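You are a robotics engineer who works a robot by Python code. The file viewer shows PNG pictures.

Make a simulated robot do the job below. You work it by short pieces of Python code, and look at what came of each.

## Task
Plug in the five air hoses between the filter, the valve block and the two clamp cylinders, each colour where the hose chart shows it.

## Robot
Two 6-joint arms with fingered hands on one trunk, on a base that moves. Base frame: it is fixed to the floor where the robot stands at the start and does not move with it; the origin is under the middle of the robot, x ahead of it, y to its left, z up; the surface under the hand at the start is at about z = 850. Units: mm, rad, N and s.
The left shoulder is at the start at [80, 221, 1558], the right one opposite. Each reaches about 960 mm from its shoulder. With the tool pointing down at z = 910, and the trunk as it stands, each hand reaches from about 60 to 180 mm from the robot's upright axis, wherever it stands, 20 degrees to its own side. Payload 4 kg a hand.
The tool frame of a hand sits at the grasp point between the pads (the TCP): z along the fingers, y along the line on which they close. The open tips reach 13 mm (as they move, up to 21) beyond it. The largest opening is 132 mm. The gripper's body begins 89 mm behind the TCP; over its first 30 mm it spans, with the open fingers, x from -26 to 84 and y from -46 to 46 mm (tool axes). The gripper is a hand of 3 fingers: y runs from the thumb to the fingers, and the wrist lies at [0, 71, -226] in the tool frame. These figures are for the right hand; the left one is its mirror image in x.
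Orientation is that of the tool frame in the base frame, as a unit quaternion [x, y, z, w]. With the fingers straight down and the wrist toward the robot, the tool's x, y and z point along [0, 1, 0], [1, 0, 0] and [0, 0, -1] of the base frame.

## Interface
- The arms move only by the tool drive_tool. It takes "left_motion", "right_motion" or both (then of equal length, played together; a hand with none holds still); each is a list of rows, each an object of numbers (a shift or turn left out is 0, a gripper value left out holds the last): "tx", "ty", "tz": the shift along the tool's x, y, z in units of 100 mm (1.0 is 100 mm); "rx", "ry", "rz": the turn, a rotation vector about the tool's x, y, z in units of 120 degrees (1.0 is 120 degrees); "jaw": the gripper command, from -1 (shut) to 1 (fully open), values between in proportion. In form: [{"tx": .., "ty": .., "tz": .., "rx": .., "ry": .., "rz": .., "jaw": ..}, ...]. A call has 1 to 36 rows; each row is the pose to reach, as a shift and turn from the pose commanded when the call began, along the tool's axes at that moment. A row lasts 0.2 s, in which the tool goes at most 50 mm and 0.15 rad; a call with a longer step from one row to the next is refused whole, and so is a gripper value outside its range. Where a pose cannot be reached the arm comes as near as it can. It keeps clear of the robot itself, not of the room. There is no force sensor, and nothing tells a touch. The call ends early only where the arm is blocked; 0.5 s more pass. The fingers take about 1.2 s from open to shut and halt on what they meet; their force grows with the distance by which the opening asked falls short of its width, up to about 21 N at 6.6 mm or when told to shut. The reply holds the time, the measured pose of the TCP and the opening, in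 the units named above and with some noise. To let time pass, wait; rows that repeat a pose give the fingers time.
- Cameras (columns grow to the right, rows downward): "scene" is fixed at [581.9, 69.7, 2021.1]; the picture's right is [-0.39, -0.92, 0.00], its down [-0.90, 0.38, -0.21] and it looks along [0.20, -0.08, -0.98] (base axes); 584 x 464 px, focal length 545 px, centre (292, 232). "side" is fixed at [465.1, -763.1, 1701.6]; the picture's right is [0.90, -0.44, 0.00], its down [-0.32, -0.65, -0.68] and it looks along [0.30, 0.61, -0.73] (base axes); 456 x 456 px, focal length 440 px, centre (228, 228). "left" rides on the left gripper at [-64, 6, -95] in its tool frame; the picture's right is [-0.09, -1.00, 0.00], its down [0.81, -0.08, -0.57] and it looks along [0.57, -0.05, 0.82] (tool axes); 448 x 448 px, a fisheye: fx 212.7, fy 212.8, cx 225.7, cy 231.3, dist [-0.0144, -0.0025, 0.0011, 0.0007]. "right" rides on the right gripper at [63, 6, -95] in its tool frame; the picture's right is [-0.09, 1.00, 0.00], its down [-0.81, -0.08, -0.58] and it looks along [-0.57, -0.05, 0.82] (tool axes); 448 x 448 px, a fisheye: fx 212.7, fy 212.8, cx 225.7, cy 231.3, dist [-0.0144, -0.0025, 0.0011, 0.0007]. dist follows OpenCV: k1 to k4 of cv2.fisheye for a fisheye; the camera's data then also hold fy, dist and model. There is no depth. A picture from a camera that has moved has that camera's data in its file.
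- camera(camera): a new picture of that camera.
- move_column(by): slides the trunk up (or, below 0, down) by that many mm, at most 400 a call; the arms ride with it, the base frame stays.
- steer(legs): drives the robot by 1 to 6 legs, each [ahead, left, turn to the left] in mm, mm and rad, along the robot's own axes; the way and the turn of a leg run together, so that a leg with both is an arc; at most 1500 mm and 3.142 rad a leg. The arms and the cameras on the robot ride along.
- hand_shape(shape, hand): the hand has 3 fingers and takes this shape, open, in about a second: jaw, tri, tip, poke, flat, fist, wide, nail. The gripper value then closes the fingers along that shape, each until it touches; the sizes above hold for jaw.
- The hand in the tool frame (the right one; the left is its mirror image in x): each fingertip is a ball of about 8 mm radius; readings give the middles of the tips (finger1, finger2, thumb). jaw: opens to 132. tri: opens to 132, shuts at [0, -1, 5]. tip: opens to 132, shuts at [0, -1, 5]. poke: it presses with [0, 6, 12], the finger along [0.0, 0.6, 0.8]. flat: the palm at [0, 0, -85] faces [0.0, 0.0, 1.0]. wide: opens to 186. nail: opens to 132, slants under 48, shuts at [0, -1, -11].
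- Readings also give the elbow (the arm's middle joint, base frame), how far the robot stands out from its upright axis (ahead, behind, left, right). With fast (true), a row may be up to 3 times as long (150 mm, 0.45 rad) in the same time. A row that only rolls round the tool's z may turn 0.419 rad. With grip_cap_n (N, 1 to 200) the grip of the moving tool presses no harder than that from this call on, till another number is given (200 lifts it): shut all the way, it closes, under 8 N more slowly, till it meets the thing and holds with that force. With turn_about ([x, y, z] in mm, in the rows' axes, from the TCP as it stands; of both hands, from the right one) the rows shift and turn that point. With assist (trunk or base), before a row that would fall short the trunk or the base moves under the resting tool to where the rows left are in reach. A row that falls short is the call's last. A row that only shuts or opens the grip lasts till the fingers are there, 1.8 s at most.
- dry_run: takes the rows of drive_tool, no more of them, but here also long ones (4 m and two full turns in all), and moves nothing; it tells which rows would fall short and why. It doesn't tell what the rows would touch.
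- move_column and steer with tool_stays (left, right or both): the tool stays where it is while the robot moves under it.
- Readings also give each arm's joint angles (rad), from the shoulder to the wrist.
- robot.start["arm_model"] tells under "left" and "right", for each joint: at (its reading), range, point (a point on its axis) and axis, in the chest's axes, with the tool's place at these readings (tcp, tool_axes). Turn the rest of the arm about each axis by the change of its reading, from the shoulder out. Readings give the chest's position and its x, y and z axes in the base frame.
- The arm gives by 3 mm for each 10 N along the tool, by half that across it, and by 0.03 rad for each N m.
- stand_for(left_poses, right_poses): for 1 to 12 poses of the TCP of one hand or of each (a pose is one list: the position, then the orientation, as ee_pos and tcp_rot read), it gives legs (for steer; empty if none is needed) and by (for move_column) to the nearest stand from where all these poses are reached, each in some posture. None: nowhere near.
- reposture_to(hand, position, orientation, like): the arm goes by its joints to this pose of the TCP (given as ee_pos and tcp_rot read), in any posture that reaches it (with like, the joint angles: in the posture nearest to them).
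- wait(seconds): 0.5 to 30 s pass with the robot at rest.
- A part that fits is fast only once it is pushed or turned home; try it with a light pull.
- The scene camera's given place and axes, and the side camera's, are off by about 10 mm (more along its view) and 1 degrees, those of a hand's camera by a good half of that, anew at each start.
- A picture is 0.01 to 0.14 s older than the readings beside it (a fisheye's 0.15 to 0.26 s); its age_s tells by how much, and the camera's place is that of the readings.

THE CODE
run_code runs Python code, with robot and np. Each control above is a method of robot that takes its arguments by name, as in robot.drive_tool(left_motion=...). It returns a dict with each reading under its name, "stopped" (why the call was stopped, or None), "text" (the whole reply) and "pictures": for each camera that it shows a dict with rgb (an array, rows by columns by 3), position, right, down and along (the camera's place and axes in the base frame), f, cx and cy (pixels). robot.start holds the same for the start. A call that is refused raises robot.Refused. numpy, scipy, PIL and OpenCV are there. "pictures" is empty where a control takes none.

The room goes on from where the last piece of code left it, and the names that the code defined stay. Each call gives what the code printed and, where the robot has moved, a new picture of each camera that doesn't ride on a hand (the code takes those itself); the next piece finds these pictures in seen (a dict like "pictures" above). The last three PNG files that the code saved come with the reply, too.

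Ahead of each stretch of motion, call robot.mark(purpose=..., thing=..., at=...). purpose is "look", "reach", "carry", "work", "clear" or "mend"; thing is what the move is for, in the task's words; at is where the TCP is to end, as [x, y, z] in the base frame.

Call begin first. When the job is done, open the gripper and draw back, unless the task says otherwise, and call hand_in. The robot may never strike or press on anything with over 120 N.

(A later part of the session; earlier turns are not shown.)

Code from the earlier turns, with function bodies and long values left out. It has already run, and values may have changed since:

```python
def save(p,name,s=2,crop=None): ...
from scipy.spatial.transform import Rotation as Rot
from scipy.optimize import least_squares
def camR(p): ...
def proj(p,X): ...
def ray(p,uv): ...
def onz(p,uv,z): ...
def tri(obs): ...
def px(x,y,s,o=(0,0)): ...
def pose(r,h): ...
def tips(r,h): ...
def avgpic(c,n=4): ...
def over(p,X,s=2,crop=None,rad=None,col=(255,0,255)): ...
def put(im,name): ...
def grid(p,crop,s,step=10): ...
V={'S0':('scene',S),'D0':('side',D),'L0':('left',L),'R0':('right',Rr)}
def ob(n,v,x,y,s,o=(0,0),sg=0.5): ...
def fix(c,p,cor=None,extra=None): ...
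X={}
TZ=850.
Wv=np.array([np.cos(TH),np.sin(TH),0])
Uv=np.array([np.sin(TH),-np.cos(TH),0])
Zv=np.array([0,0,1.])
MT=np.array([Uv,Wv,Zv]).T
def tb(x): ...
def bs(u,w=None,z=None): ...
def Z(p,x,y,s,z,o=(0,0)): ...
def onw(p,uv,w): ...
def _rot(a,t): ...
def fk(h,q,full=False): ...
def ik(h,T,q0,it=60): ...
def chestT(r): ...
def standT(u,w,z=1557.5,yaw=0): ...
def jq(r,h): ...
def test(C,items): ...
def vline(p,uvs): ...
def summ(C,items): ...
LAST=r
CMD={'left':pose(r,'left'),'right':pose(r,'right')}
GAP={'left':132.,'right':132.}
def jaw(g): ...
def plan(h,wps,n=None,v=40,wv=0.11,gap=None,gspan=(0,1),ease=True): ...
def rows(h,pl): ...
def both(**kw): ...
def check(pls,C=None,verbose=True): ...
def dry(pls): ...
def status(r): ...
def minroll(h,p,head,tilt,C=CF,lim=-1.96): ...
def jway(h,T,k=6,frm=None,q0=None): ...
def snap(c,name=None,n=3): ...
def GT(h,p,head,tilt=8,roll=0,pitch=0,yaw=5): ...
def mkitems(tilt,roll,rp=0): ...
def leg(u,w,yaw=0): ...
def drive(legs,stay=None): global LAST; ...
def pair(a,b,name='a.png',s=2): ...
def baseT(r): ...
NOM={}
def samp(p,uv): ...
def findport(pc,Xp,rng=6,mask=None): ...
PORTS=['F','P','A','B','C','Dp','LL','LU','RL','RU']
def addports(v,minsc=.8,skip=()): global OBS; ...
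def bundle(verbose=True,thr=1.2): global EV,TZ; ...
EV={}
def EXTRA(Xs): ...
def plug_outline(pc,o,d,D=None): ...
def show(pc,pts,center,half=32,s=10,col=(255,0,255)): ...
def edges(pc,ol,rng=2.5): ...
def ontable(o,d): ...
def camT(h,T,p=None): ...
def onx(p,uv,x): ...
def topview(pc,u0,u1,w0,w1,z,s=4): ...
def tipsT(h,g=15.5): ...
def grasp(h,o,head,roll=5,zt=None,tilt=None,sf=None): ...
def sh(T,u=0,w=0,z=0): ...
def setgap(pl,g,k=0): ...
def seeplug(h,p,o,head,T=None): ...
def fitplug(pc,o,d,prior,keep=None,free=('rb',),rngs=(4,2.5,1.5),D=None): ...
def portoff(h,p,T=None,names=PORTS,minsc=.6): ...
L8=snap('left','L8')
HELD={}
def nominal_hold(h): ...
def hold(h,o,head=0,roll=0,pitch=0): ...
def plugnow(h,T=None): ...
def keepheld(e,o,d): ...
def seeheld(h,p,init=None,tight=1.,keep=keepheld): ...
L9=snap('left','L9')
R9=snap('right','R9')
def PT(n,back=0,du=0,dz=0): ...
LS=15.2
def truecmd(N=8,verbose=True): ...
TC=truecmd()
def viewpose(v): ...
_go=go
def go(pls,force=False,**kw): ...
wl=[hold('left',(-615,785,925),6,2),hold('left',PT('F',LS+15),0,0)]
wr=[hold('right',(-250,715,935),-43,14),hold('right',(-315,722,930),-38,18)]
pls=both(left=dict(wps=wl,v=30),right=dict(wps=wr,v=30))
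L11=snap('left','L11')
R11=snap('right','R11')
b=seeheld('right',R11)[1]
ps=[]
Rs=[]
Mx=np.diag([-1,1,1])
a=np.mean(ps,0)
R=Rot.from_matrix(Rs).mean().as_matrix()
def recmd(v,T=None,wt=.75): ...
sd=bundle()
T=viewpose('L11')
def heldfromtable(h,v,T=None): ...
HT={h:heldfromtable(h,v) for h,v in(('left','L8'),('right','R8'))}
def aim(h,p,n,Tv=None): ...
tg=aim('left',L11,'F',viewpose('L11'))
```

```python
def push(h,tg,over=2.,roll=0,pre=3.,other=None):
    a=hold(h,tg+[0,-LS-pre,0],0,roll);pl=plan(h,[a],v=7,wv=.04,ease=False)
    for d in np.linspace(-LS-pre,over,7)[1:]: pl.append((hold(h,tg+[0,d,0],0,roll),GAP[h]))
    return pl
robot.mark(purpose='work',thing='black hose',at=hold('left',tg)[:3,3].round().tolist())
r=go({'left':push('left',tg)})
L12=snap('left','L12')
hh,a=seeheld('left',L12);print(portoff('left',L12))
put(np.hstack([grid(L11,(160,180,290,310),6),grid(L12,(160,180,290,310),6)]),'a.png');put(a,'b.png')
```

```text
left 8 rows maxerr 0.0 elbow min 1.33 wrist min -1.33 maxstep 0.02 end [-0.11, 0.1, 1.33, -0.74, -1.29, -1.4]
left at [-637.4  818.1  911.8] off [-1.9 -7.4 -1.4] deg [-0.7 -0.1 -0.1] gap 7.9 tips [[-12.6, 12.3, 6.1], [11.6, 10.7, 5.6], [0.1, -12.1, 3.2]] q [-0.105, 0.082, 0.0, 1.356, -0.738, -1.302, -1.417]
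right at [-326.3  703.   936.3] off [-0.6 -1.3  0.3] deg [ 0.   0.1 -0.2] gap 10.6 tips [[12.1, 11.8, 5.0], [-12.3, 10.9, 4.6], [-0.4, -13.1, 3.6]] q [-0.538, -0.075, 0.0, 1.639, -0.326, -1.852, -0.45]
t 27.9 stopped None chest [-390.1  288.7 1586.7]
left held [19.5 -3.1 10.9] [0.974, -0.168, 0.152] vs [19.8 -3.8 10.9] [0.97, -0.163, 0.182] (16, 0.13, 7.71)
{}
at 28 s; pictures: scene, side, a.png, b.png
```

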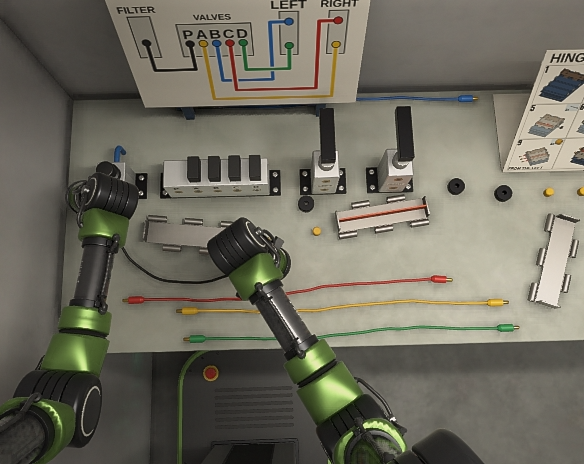

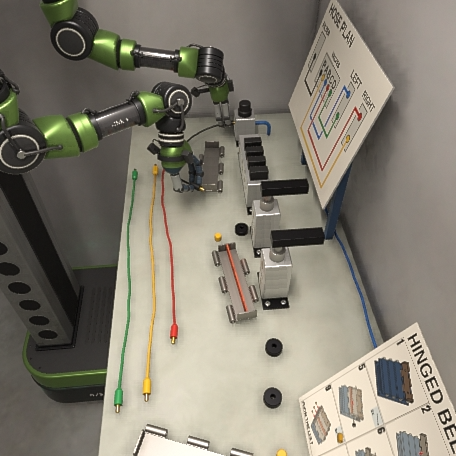

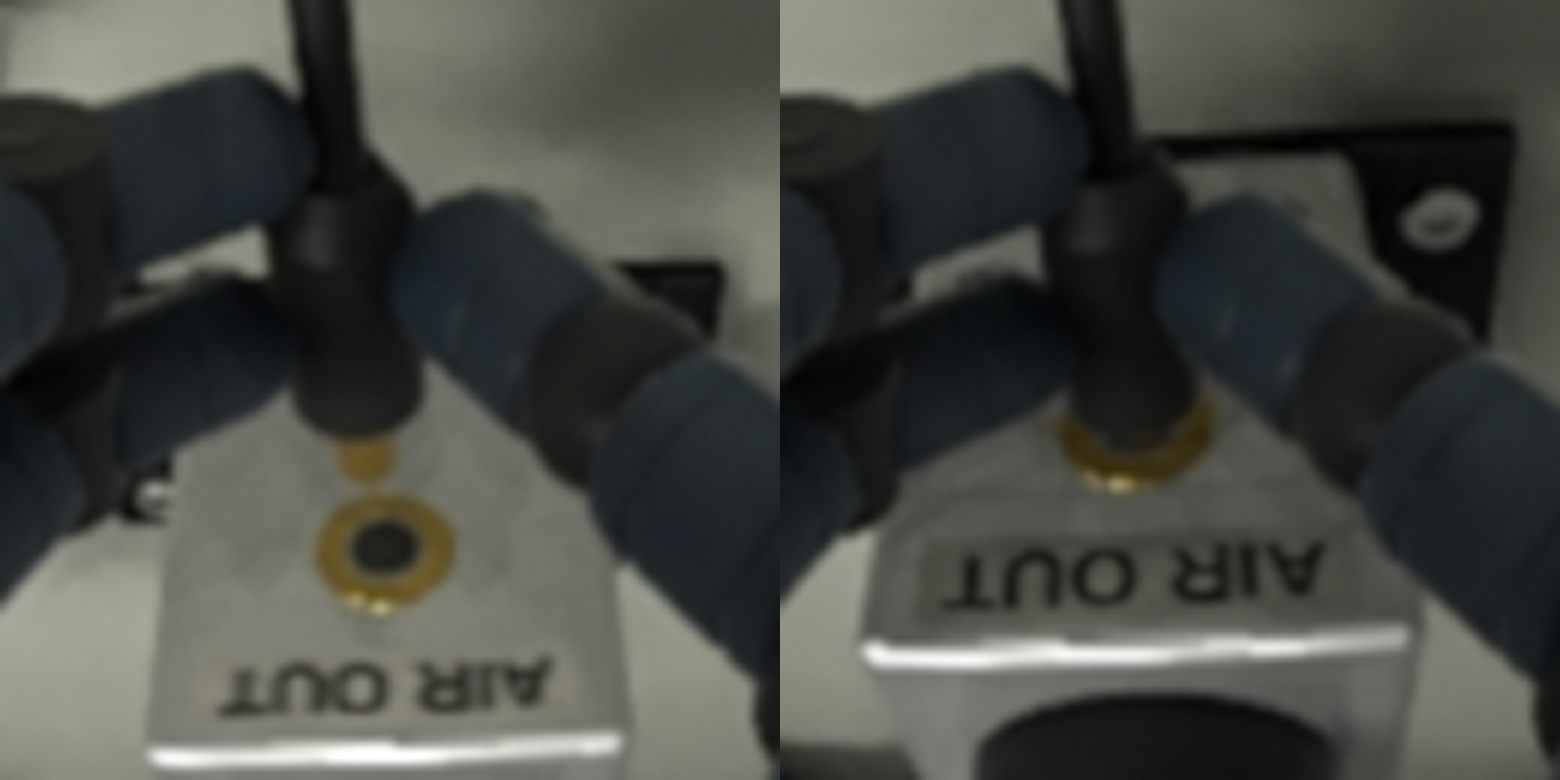

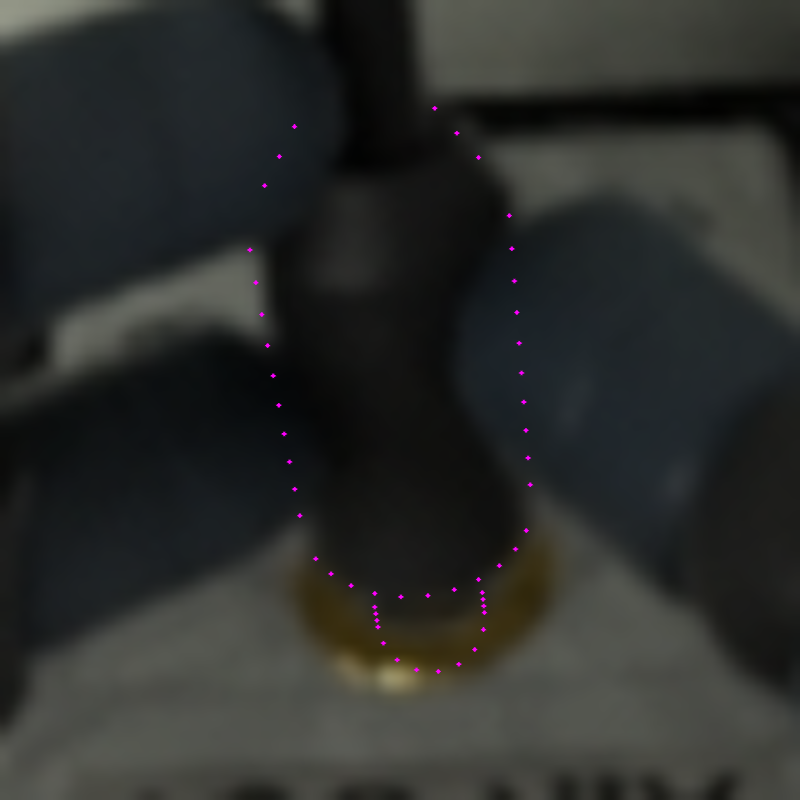

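```python
TC=truecmd()
def ringpts(Xp,r,n=40): 
    a=np.linspace(0,2*np.pi,n,endpoint=False);return Xp+r*(np.cos(a)[:,None]*Uv+np.sin(a)[:,None]*Zv)
def ringfit(pc,Xp,r=9.,arc=(-10,190),free_r=False,rngs=(4,2.5,1.5)):
    Xp=Xp.copy()
    for rng in rngs:
        a=np.radians(np.linspace(*arc,25));e=np.cos(a)[:,None]*Uv+np.sin(a)[:,None]*Zv
        ol=[(Xp+r*k,k,'r') for k in e];ed=edges(pc,ol,rng);idx=[i for i,x in enumerate(ed) if x is not None]
        def res(x):
            uv=proj(pc,Xp+x[0]*Uv+x[1]*Zv+(r+x[2])*e[idx]);return np.r_[[(uv[k]-ed[i][0])@ed[i][1] for k,i in enumerate(idx)],x[2]*(0.01 if free_r else 100)]
        s=least_squares(res,np.zeros(3),loss='soft_l1',f_scale=.3);Xp=Xp+s.x[0]*Uv+s.x[1]*Zv;r+=s.x[2]
    return Xp,r,len(idx)
pc=camT('left',viewpose('L11'),L11);x,rr,n=ringfit(pc,X['F'],9,(0,360),True);print(tb(x),rr,n, ringfit(pc,X['F'],4.2,(0,360),True)[1])
Tm=pose(LAST,'left');pc=camT('left',Tm,L12);x,r2,n=ringfit(pc,X['F'],rr,(10,170));print('ring seen',tb(x),n,'plug',tb(Tm[:3,:3]@hh[0]+Tm[:3,3]))
ol=[q[0] for q in plug_outline(pc,Tm[:3,:3]@hh[0]+Tm[:3,3],Tm[:3,:3]@hh[1])]
im=dict(pc);im['rgb']=np.clip(pc['rgb'].astype(float)*2.2,0,255).astype(np.uint8)
put(show(im,list(ringpts(x,rr))+list(ringpts(x,4.2,20))+ol[:20],x,50,10),'a.png')
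R12=snap('right','R12');D2=snap('side')
put(np.hstack([grid(R12,(370,80,448,190),8),grid(D2,(195,60,273,170),8)]),'b.png');save(L12,'c.png',2)
print((chestT(LAST)@fk('left',jq(LAST,'left')))[:3,3]@MT)
```

```text
left cmd diff [-0.1, -0.25, 0.26] [0.06, 0.01, 0.03] rms 0.25 tips [[-11.9, 11.9, 6.1], [11.9, 10.9, 6.1], [0.1, -11.9, 3.2]]
right cmd diff [0.11, 0.08, 0.06] [-0.0, -0.0, 0.04] rms 0.23 tips [[12.3, 12.0, 4.8], [-11.7, 11.1, 4.8], [0.2, -12.9, 2.8]]
[-635.5  845.1  906.2] 9.013852323775243 24 4.161338301981577
ring seen [-637.4  845.1  904.9] 25 plug [-637.1  839.4  904.4]
[-636.5  815.6  914.4]
at 28 s; pictures: scene, side, a.png, b.png, c.png
```

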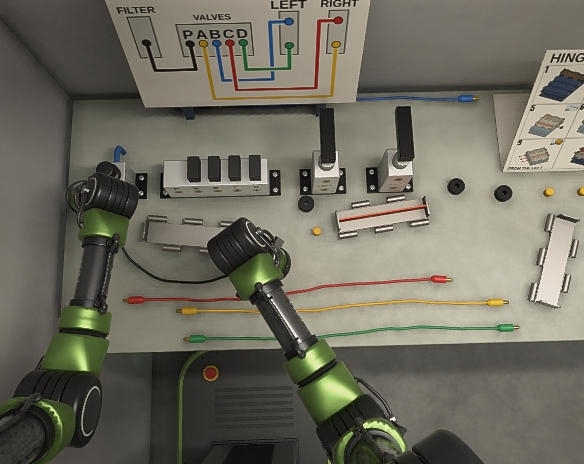

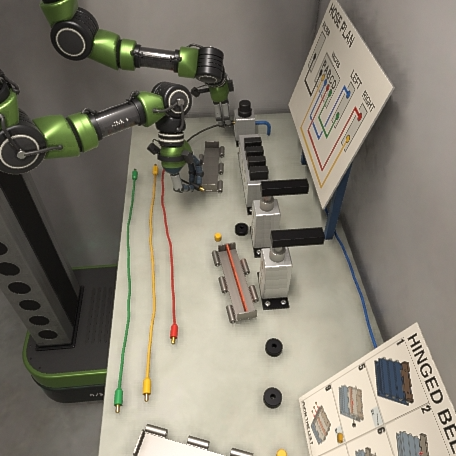

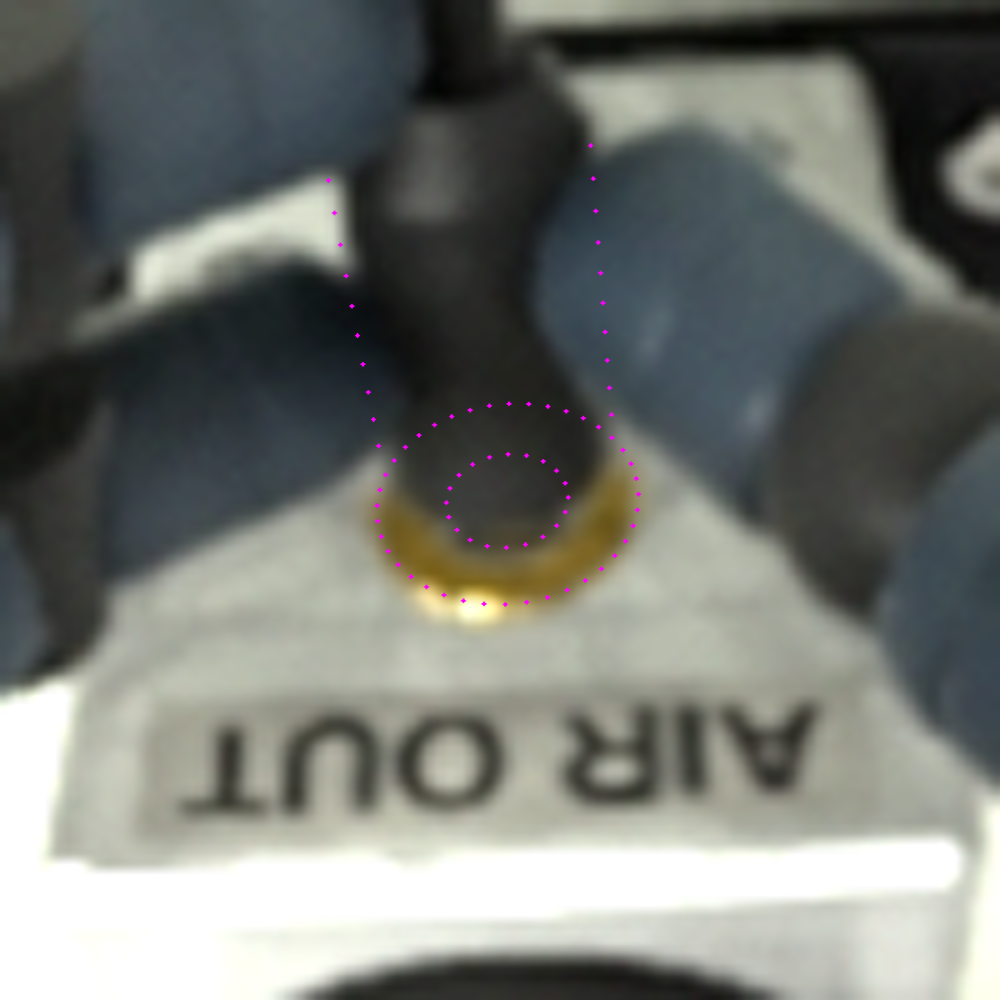

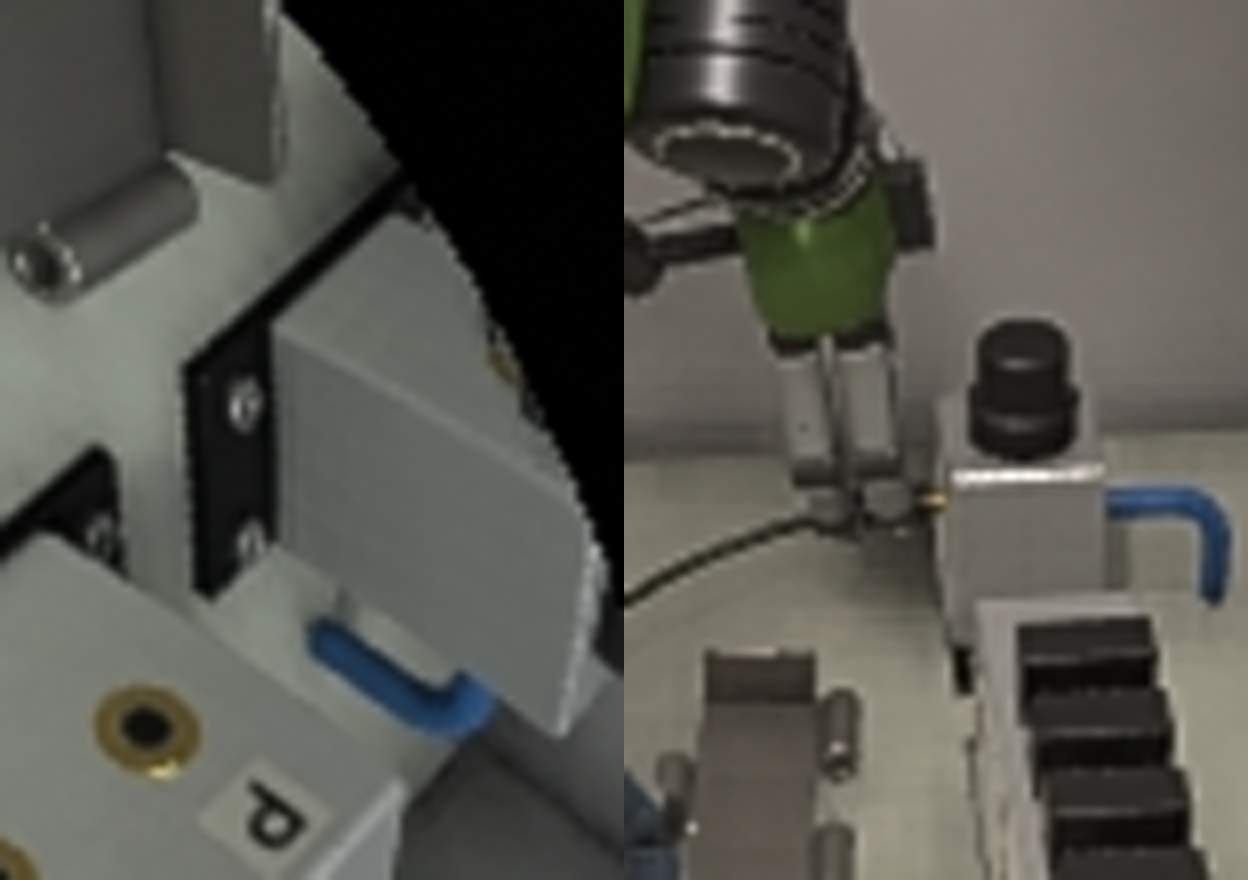

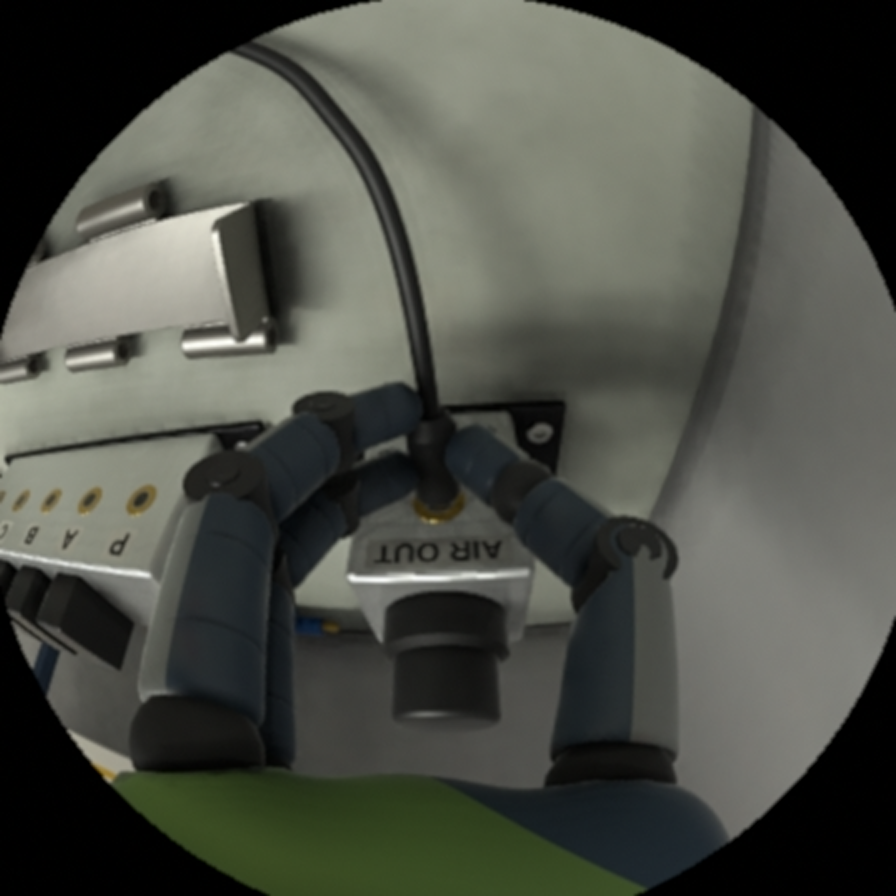

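```python
def truepose(h,p,extra=(),T0=None,sp=4.,sr=.012,names=PORTS,minsc=.75):
    T0=pose(LAST,h) if T0 is None else T0;pc=camT(h,T0,p);ob_s=list(extra)
    for n in names:
        uv=proj(pc,X[n])
        if np.hypot(uv[0]-223.5,uv[1]-223.5)>217 or np.linalg.norm(X[n]-pc['position'])>420: continue
        q,sc,_=findport(pc,X[n],9)
        if q is not None and sc>minsc: ob_s.append((n,q))
    def mk(x):
        T=T0.copy();T[:3,3]+=x[:3];T[:3,:3]=Rot.from_rotvec(x[3:]).as_matrix()@T0[:3,:3];return T
    def res(x):
        c=camT(h,mk(x));return np.r_[np.concatenate([(proj(c,X[n])-q)/.25 for n,q in ob_s]+[[]]),x[:3]/sp,x[3:]/sr]
    s=least_squares(res,np.zeros(6),x_scale=[1,1,1,.01,.01,.01]);T=mk(s.x);sd=np.sqrt(np.diag(np.linalg.inv(s.jac.T@s.jac)))
    print(h,'true-cmd',tb(T[:3,3]-CMD[h][:3,3]),np.degrees(Rot.from_matrix(T[:3,:3]@CMD[h][:3,:3].T).as_rotvec()@MT).round(2).tolist(),'sd',sd[:3],[n for n,q in ob_s],'cost %.1f'%s.cost)
    return T
qF=proj(pc,x)
T=truepose('left',L12,[('F',qF)],sp=1.2,sr=.003,names=['P','A','B','C'])
print(tb(T[:3,:3]@hh[0]+T[:3,3]),tb(T[:3,:3]@hh[1]).round(3).tolist(),tb(X['F']))
T=truepose('left',L12,[('F',qF)],sp=5,sr=.003,names=['P','A','B','C'])
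print(tb(T[:3,:3]@hh[0]+T[:3,3]))
br=lambda p,k=2.2:dict(p,rgb=np.clip(p['rgb'].astype(float)*k,0,255).astype(np.uint8))
put(np.hstack([grid(br(q),(185,190,255,270),8) for q in(L8,L11,L12)]),'a.png')
```

```text
left true-cmd [-0.  -6.8 -0.9] [-0.74, 0.24, -0.33] sd [0.4 0.2 0.4] ['F', 'P', 'A', 'B', 'C'] cost 5.0
[-635.2  840.   905. ] [0.002, 1.0, 0.018] [-635.4  845.1  906.2]
left true-cmd [ 0.  -6.8 -0.9] [-0.75, 0.24, -0.33] sd [0.4 0.3 0.4] ['F', 'P', 'A', 'B', 'C'] cost 3.6
[-635.1  840.   905. ]
at 28 s; pictures: a.png
```

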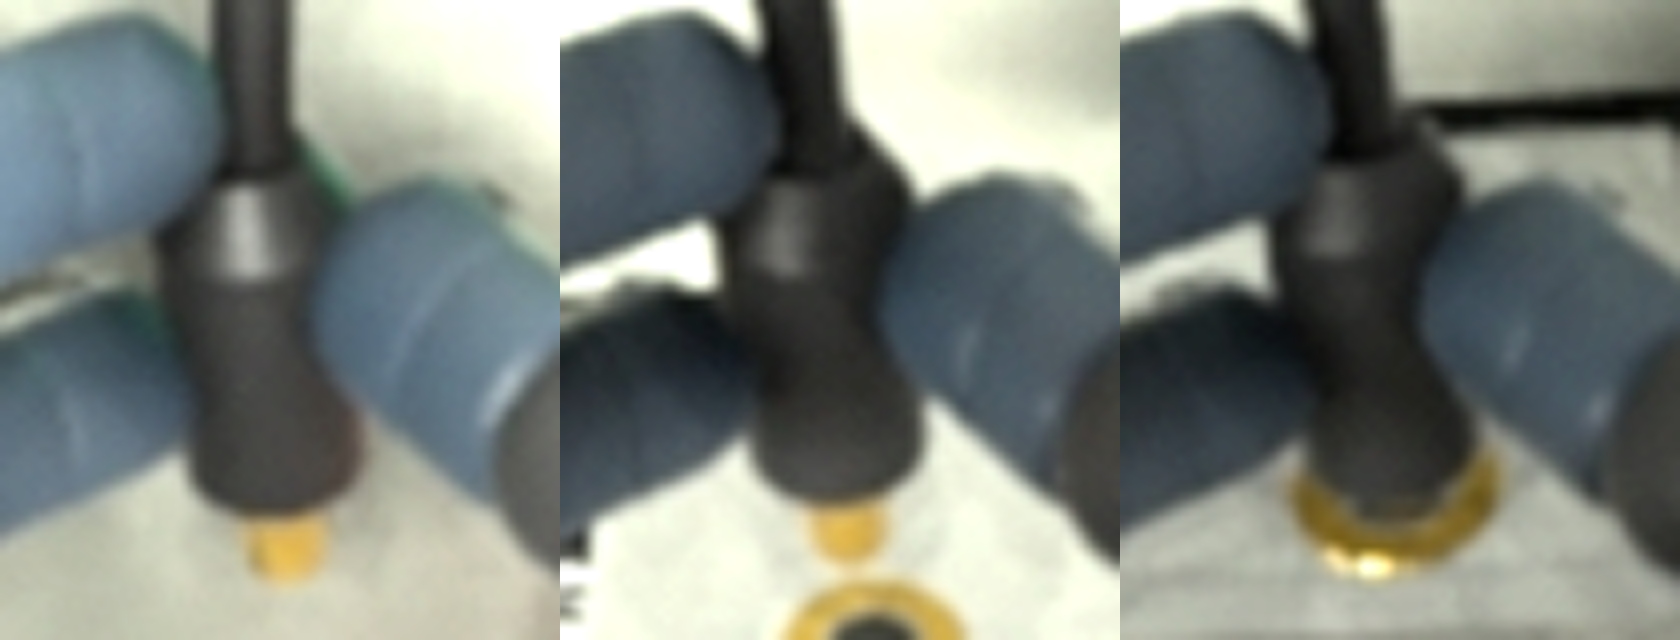

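```python
def about(T,c,ru=0,rw=0,rz=0):
    R=Rot.from_rotvec(bs(np.radians([ru,rw,rz]))).as_matrix();T=T.copy();T[:3,3]=c+R@(T[:3,3]-c);T[:3,:3]=R@T[:3,:3];return T
T0=sh(CMD['left'],z=-1.9);c=X['F']+bs(0,6.8,0)
pl=[(T0,0),(about(T0,c,ru=2),0),(about(T0,c,rz=2),0),(about(T0,c,ru=-1.5),0),(about(T0,c,rz=-2),0),(about(T0,c,ru=.5),0)]
r=go({'left':pl})
L13=snap('left','L13');D3=snap('side')
def seated(h,p,n,names=None):
    Tm=pose(LAST,h);pc=camT(h,Tm,p);x,r2,k=ringfit(pc,X[n],9.,(10,170),rngs=(6,3,1.5))
    T=truepose(h,p,[(n,proj(pc,x))],sp=1.5,sr=.003,names=[q for q in (names or PORTS) if q!=n])
    hh,im=seeheld(h,p,keep=lambda e,o,d:e[2]=='front' or(e[2]=='body' and (e[0]-o)@d>-3))
    pc=camT(h,T,p);o=T[:3,:3]@hh[0]+T[:3,3];v=o-pc['position'];o2=pc['position']+v*(X[n][2]-pc['position'][2])/v[2]
    print(n,'plug front-port',tb(o-X[n]),'on axis height:',tb(o2-X[n]));return T
T=seated('left',L13,'F',['P','A','B','C'])
put(np.hstack([grid(br(q),(185,190,255,270),8) for q in(L12,L13)]+[grid(D3,(205,90,265,170),8)]),'a.png')
```

```text
left 6 rows maxerr 0.0 elbow min 1.30 wrist min -1.31 maxstep 0.05 end [-0.11, 0.1, 1.32, -0.75, -1.28, -1.39]
left at [-636.2  817.7  911.4] off [-0.7 -7.7  0.3] deg [-0.3  0.1  0.1] gap 8.0 tips [[-12.6, 12.3, 6.1], [11.6, 10.7, 5.6], [0.1, -12.1, 3.2]] q [-0.106, 0.077, 0.0, 1.356, -0.747, -1.292, -1.4]
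right at [-326.   703.2  936.6] off [-0.3 -1.2  0.6] deg [ 0.   0.1 -0.2] gap 10.6 tips [[12.1, 11.8, 5.0], [-12.3, 10.9, 4.6], [-0.4, -13.1, 3.6]] q [-0.538, -0.073, 0.0, 1.639, -0.326, -1.852, -0.45]
t 29.7 stopped None chest [-389.1  288.4 1588.5]
left true-cmd [ 0.  -6.7  0.9] [-0.33, 0.42, -0.21] sd [0.4 0.2 0.4] ['F', 'P', 'A', 'B', 'C'] cost 5.2
left held [19.7 -3.1 11.6] [0.935, -0.258, 0.242] vs [19.8 -3.8 10.9] [0.97, -0.163, 0.182] (8, 0.2, 7.73)
F plug front-port [ 0.2 -4.6 -1.9] on axis height: [ 0.  -6.8  0. ]
at 30 s; pictures: scene, side, a.png
```

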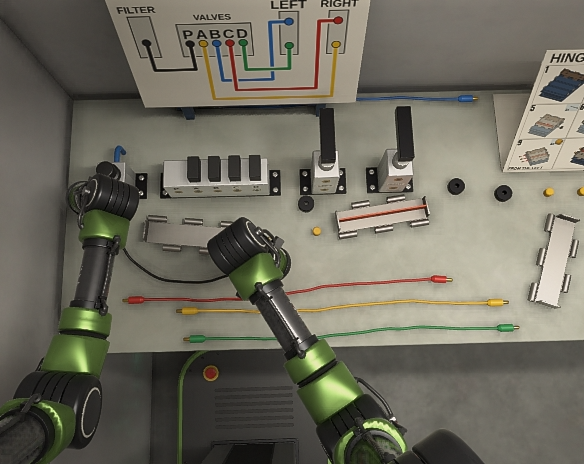

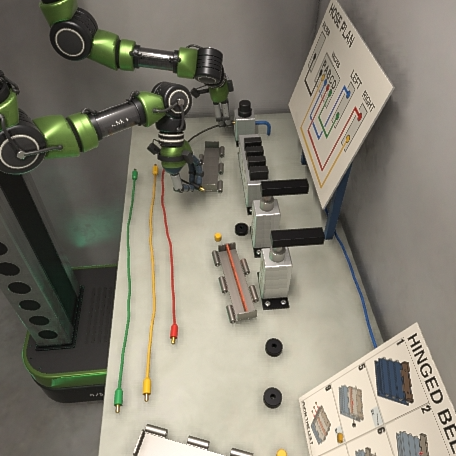

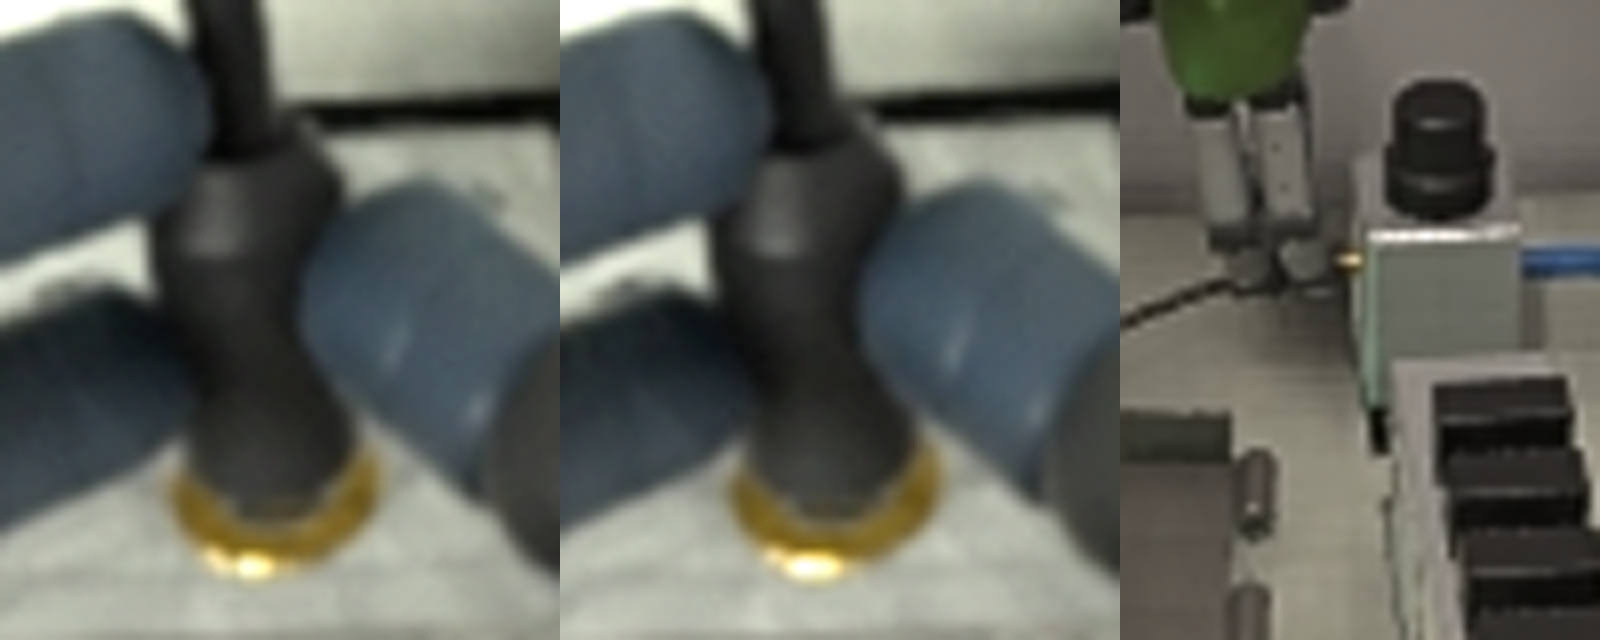

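```python
Tin=CMD['left'].copy()
r=go({'left':[(sh(Tin,w=-4,z=.5),0),(sh(Tin,w=-7,z=1),0),(sh(Tin,w=-8.7,z=1),0)]})
L14=snap('left','L14');D3=snap('side')
T=seated('left',L14,'F',['P','A','B','C'])
put(np.hstack([grid(br(q),(185,190,255,270),8) for q in(L13,L14)]+[grid(D3,(205,90,265,170),8)]),'a.png')
```

```text
left 3 rows maxerr 0.0 elbow min 1.33 wrist min -1.28 maxstep 0.01 end [-0.11, 0.08, 1.34, -0.75, -1.28, -1.39]
left at [-636.5  816.8  913.7] off [-1.   0.   1.6] deg [0.1 0.1 0.1] gap 6.3 tips [[-12.6, 12.3, 6.1], [11.6, 10.7, 5.6], [0.0, -12.8, 4.0]] q [-0.108, 0.059, 0.0, 1.382, -0.747, -1.292, -1.396]
right at [-325.5  705.3  936.3] off [0.2 1.  0.3] deg [-0.1  0.1 -0.2] gap 10.6 tips [[12.1, 11.8, 5.0], [-12.3, 10.9, 4.6], [-0.4, -13.1, 3.6]] q [-0.538, -0.075, 0.0, 1.641, -0.326, -1.852, -0.45]
t 30.7 stopped None chest [-389.5  290.8 1586. ]
left true-cmd [0.2 1.8 0.5] [0.12, 0.4, -0.07] sd [0.4 0.2 0.4] ['F', 'P', 'A', 'B', 'C'] cost 4.9
left held [19.9 -2.5 10.7] [0.976, -0.141, 0.166] vs [19.8 -3.8 10.9] [0.97, -0.163, 0.182] (4, 0.13, 7.79)
F plug front-port [ 1.  -4.8 -0.3] on axis height: [ 1.  -5.2  0. ]
at 31 s; pictures: scene, side, a.png
```

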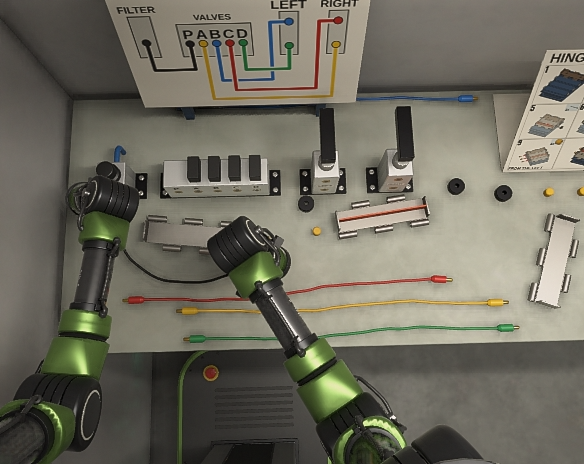

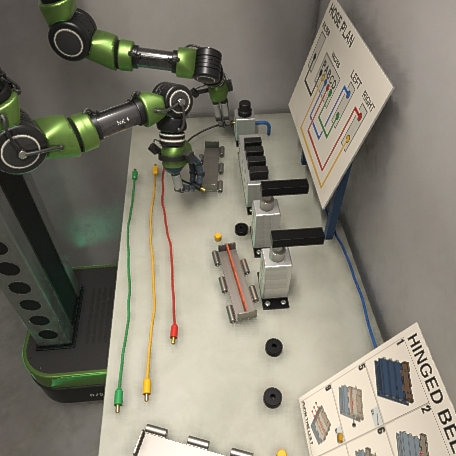

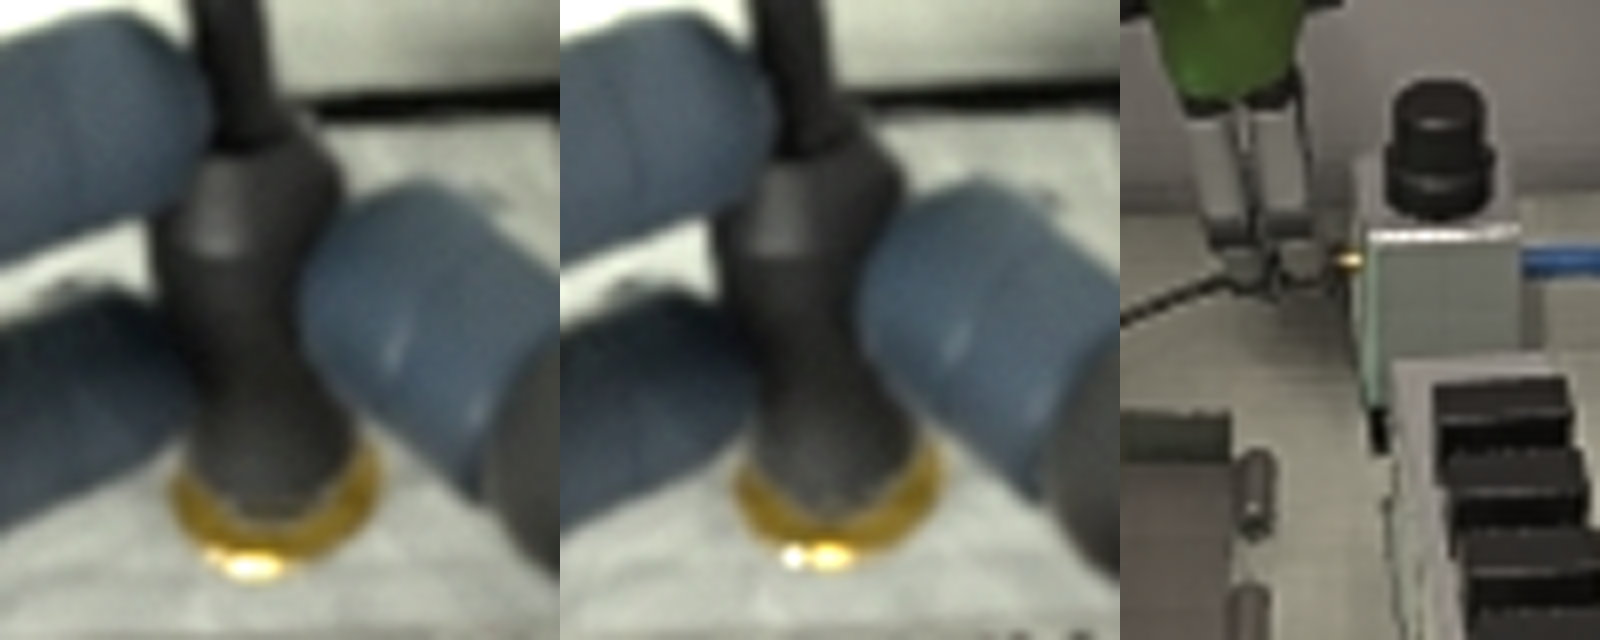

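```python
r=go({'left':[(sh(Tin,w=-4,z=.5),0),(sh(Tin,w=0,z=0),0),(sh(Tin,w=2,z=-.3),0),(sh(Tin,w=3.5,z=-.5),0)]})
L15=snap('left','L15');D3=snap('side')
T=seated('left',L15,'F',['P','A','B','C'])
put(np.hstack([grid(br(q),(185,190,255,270),8) for q in(L14,L15)]+[grid(D3,(205,90,265,170),8)]),'a.png')
```

```text
left 4 rows maxerr 0.0 elbow min 1.31 wrist min -1.28 maxstep 0.02 end [-0.1, 0.11, 1.31, -0.75, -1.28, -1.39]
left at [-636.1  819.8  911.1] off [-0.6 -9.1  0.5] deg [-0.6  0.1  0.2] gap 8.4 tips [[-12.6, 12.3, 6.1], [12.0, 11.4, 5.2], [-0.3, -11.4, 3.4]] q [-0.106, 0.084, 0.0, 1.347, -0.747, -1.292, -1.4]
right at [-325.5  703.1  937.7] off [ 0.3 -1.2  1.7] deg [ 0.   0.1 -0.1] gap 10.6 tips [[12.1, 11.8, 5.0], [-12.3, 10.9, 4.6], [-0.4, -13.1, 3.6]] q [-0.538, -0.073, 0.0, 1.639, -0.326, -1.852, -0.45]
t 32.1 stopped None chest [-389.7  285.8 1587.3]
left true-cmd [-0.3 -8.7  0.9] [-0.57, 0.41, -0.13] sd [0.4 0.2 0.4] ['F', 'P', 'A', 'B', 'C'] cost 4.4
left held [20.2 -4.  10.8] [0.964, -0.168, 0.204] vs [19.8 -3.8 10.9] [0.97, -0.163, 0.182] (8, 0.25, 7.82)
F plug front-port [-0.9 -2.7 -1.7] on axis height: [-1.1 -4.6  0. ]
at 32 s; pictures: scene, side, a.png
```

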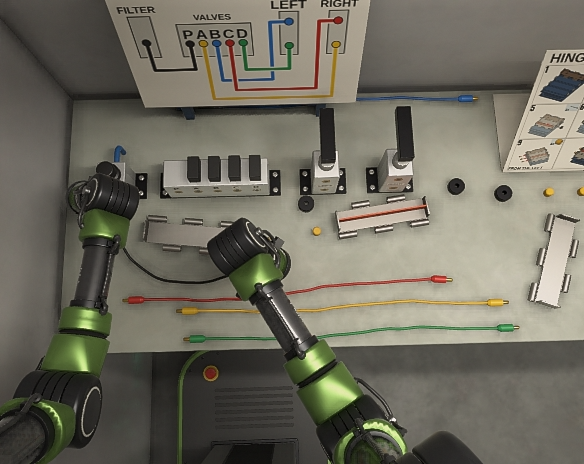

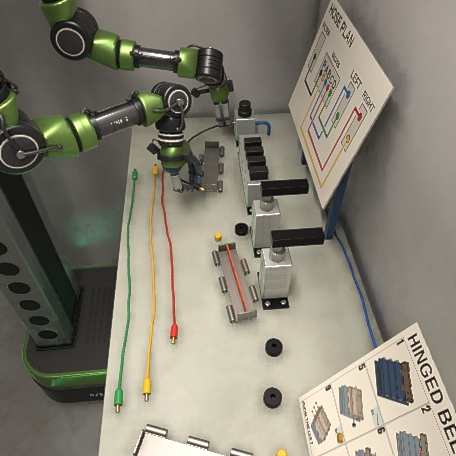

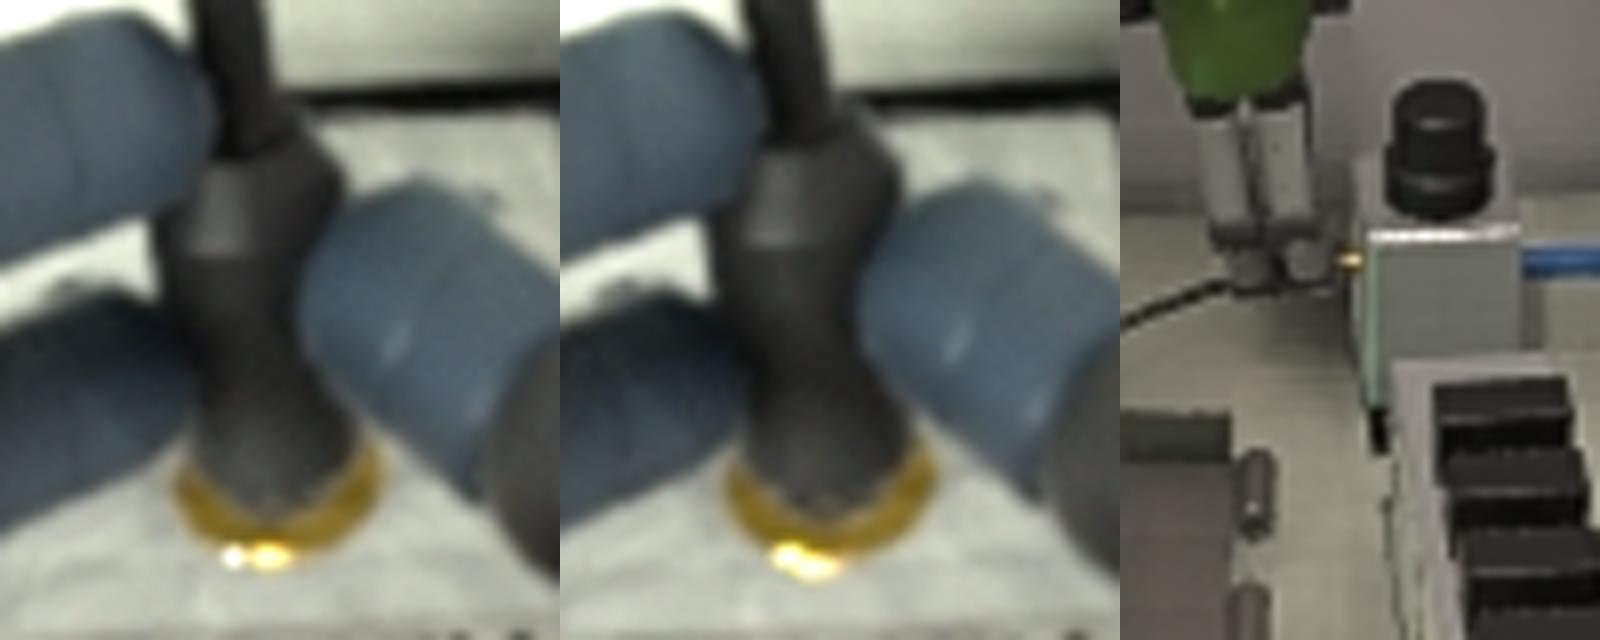

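```python
robot.mark(purpose='clear',thing='black hose',at=bs(-690,700,975).round().tolist())
T0=sh(Tin,w=-5.5,z=1)
r=go({'left':[(T0,0),(T0,0),(T0,34)]},quiet=True)
L16=snap('left','L16')
robot.mark(purpose='carry',thing='black hose',at=hold('right',PT('P',LS+15),0,15)[:3,3].round().tolist())
wl=[sh(T0,w=-4,z=28),sh(T0,u=-15,w=-50,z=62),GT('left',(-690,690,975),20,8,6,0,7)]
wr=[hold('right',(-370,745,935),-28,18),hold('right',(-470,795,918),-6,16),hold('right',PT('P',LS+15),0,15)]
pls=both(left=dict(wps=wl,v=26),right=dict(wps=wr,v=26))
def armgap(pls):
    C=chestT(LAST);Ci=np.linalg.inv(C);q={h:jq(LAST,h) for h in CMD};n=max(len(p) for p in pls.values());out=[]
    for k in range(n):
        sp={}
        for h in CMD:
            T=pls[h][k][0] if h in pls else CMD[h];q[h],_=ik(h,Ci@T,q[h]);_,ps,_=fk(h,q[h],True);ps=ps@C[:3,:3].T+C[:3,3];sg=-1 if h=='left' else 1
            tp=lambda v:T[:3,:3]@np.array(v,float)+T[:3,3]
            sp[h]=[(ps[2]+(ps[4]-ps[2])*s,50) for s in np.linspace(0,1,7)]+[(ps[4],68),(tp([0,35,-180]),45),(tp([0,0,-120]),52),(tp([66*sg,6,-100]),22),(tp([0,45,-50]),26),(tp([0,-48,-48]),16),(tp([0,0,0]),30)]
        out.append(round(min(np.linalg.norm(a-b)-ra-rb for a,ra in sp['left'] for b,rb in sp['right'])))
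    return out
check(pls);print(armgap(pls));dry(pls)
put(np.hstack([grid(br(q),(165,180,275,280),7) for q in(L15,L16)]),'a.png')
```

```text
left 3 rows maxerr 0.0 elbow min 1.33 wrist min -1.28 maxstep 0.00 end [-0.11, 0.09, 1.33, -0.75, -1.28, -1.39]
left 10 rows maxerr 0.0 elbow min 1.39 wrist min -1.61 maxstep 0.11 end [0.07, -0.21, 1.86, -0.63, -1.61, -1.4]
right 10 rows maxerr 0.0 elbow min 0.88 wrist min -1.85 maxstep 0.13 end [-0.72, 0.44, 0.88, -0.46, -1.48, -0.81]
[94, 70, 49, 31, 20, 16, 15, 18, 24, 27]
every row is in reach
left fingertips at the last pose, as now bent (base frame): [[881.0, 364.0, 971.0], [904.0, 361.0, 974.0], [900.0, 413.0, 969.0]]
right fingertips at the last pose, as now bent (base frame): [[914.0, 186.0, 904.0], [936.0, 178.0, 908.0], [919.0, 159.0, 902.0]]
at 34 s; pictures: scene, side, a.png
```

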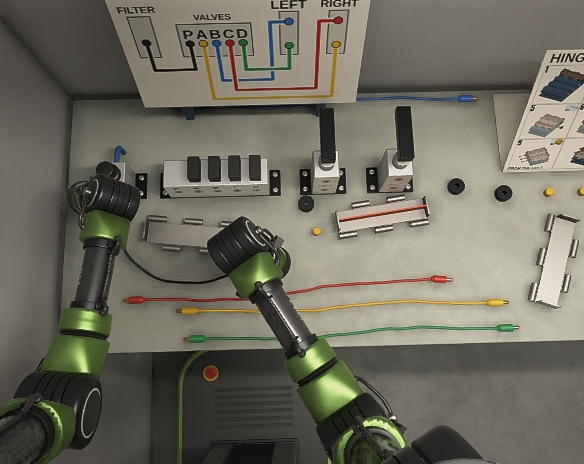

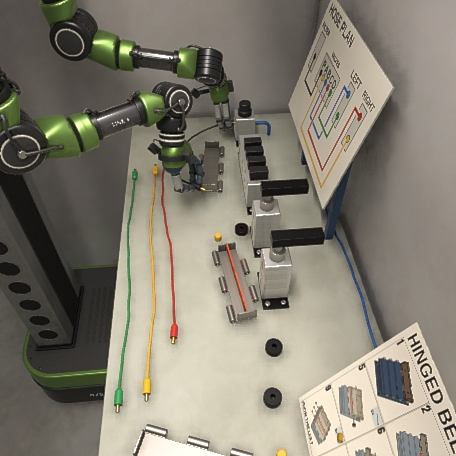

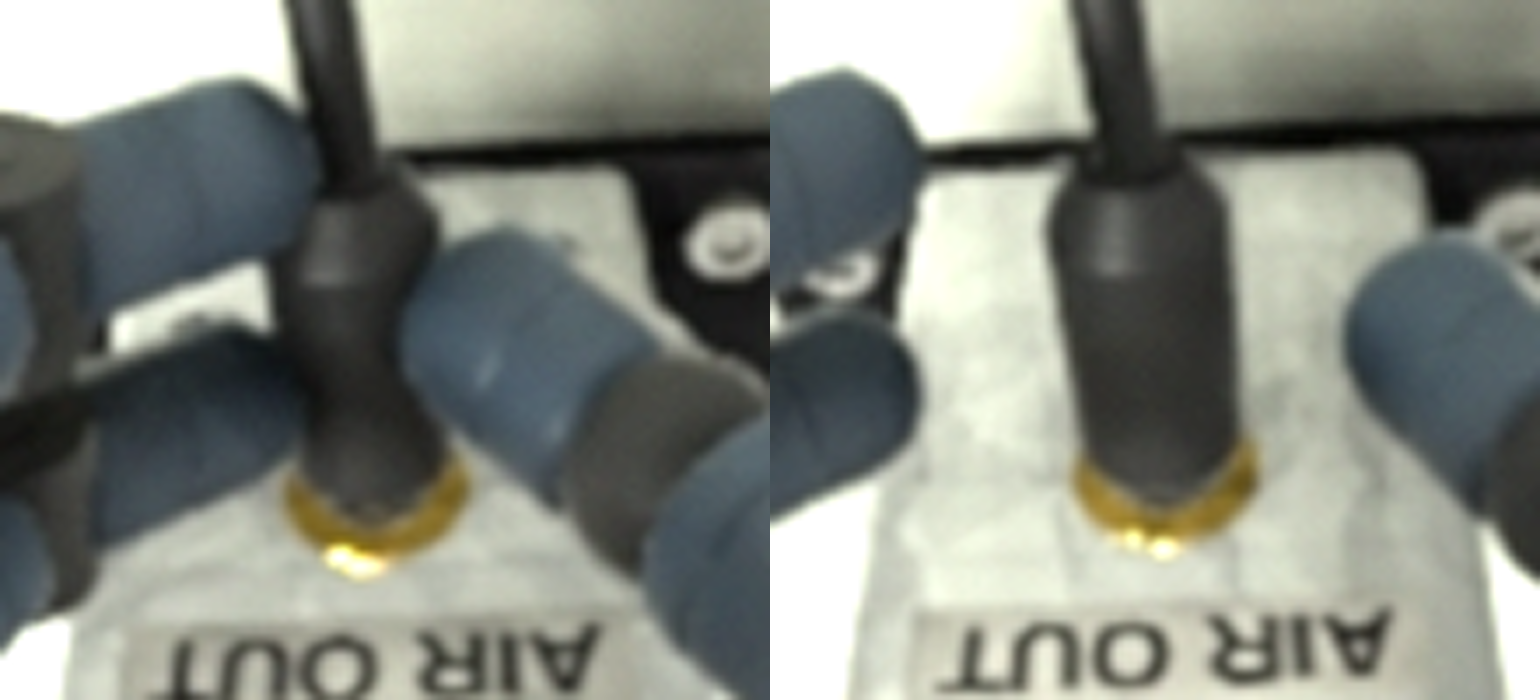

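```python
def fitseated(h,p,n,T):
    pc=camT(h,T,p)
    def prior(o,d):
        m=o+d*((X[n]-o)@Wv)/(d@Wv)-X[n];return np.r_[m@Uv/.4,m[2]/.2,(d-Wv)/.06]
    o,d,Dn,q=fitplug(pc,X[n]-Wv*5,Wv,prior,lambda e,o,d:e[2] in('front','body'))
    print(n,'front-port',tb(o-X[n]),'dir deg',np.degrees(tb(d))[[0,2]],q)
    return show(br(pc,1.5),[x[0] for x in plug_outline(pc,o,d,Dn) if x[2] in('front','body','cone')]+list(ringpts(X[n],9,24)),o-d*10,40,10,(0,255,255))
pc=camT('left',CMD['left'],L16);x,r2,k=ringfit(pc,X['F'],9.,(10,170),rngs=(6,3,1.5))
T=truepose('left',L16,[('F',proj(pc,x))],CMD['left'],sp=1,sr=.003,names=['P','A','B','C'])
a=fitseated('left',L16,'F',T)
wl=[sh(T0,w=-4,z=28),sh(T0,u=-20,w=-55,z=58),GT('left',(-690,640,965),25,8,8,0,7)]
pls=both(left=dict(wps=wl,v=30),right=dict(wps=wr,v=24))
n=len(pls['right']);pl=plan('left',wl,n=n-2);pls['left']=pl+[pl[-1]]*2
print(armgap(pls));r=go(pls)
L17=snap('left','L17');R17=snap('right','R17')
b=seeheld('right',R17)[1];put(np.hstack([a,b]),'b.png');pair(L17,R17)
```

```text
left true-cmd [ 1.7  1.6 -0.1] [0.0, 0.34, -0.09] sd [0.4 0.2 0.4] ['F', 'A', 'B', 'C'] cost 5.4
F front-port [ 0.1 -6.  -0.2] dir deg [0.3 1.2] (28, 0.08, 7.59)
[92, 72, 62, 62, 62, 62, 62, 59, 58, 58]
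left 10 rows maxerr 0.0 elbow min 1.43 wrist min -1.60 maxstep 0.19 end [0.11, -0.33, 1.94, -0.59, -1.6, -1.32]
right 10 rows maxerr 0.0 elbow min 0.88 wrist min -1.85 maxstep 0.13 end [-0.72, 0.44, 0.88, -0.46, -1.48, -0.81]
left at [-692.1  639.9  964.4] off [-2.1 -0.1 -0.6] deg [-0.  -0.1 -0.1] gap 35.0 tips [[-12.3, 25.5, 5.1], [11.9, 25.1, 5.1], [0.5, -25.5, 3.4]] q [0.113, -0.347, 0.0, 1.951, -0.592, -1.59, -1.323]
right at [-498.   793.4  909. ] off [-0.5 -0.2  1.5] deg [-0.1  0.3  0.2] gap 10.6 tips [[12.1, 11.8, 5.0], [-12.7, 11.6, 5.1], [-0.4, -13.5, 4.2]] q [-0.724, 0.414, 0.0, 0.923, -0.456, -1.494, -0.82]
t 36.6 stopped None chest [-391.6  290.9 1586.5]
right held [-19.3  -1.5  10. ] [-0.985, -0.11, 0.133] vs [-19.4  -1.8   9.8] [-0.982, -0.123, 0.145] (27, 0.13, 7.75)
at 37 s; pictures: scene, side, b.png, a.png
```

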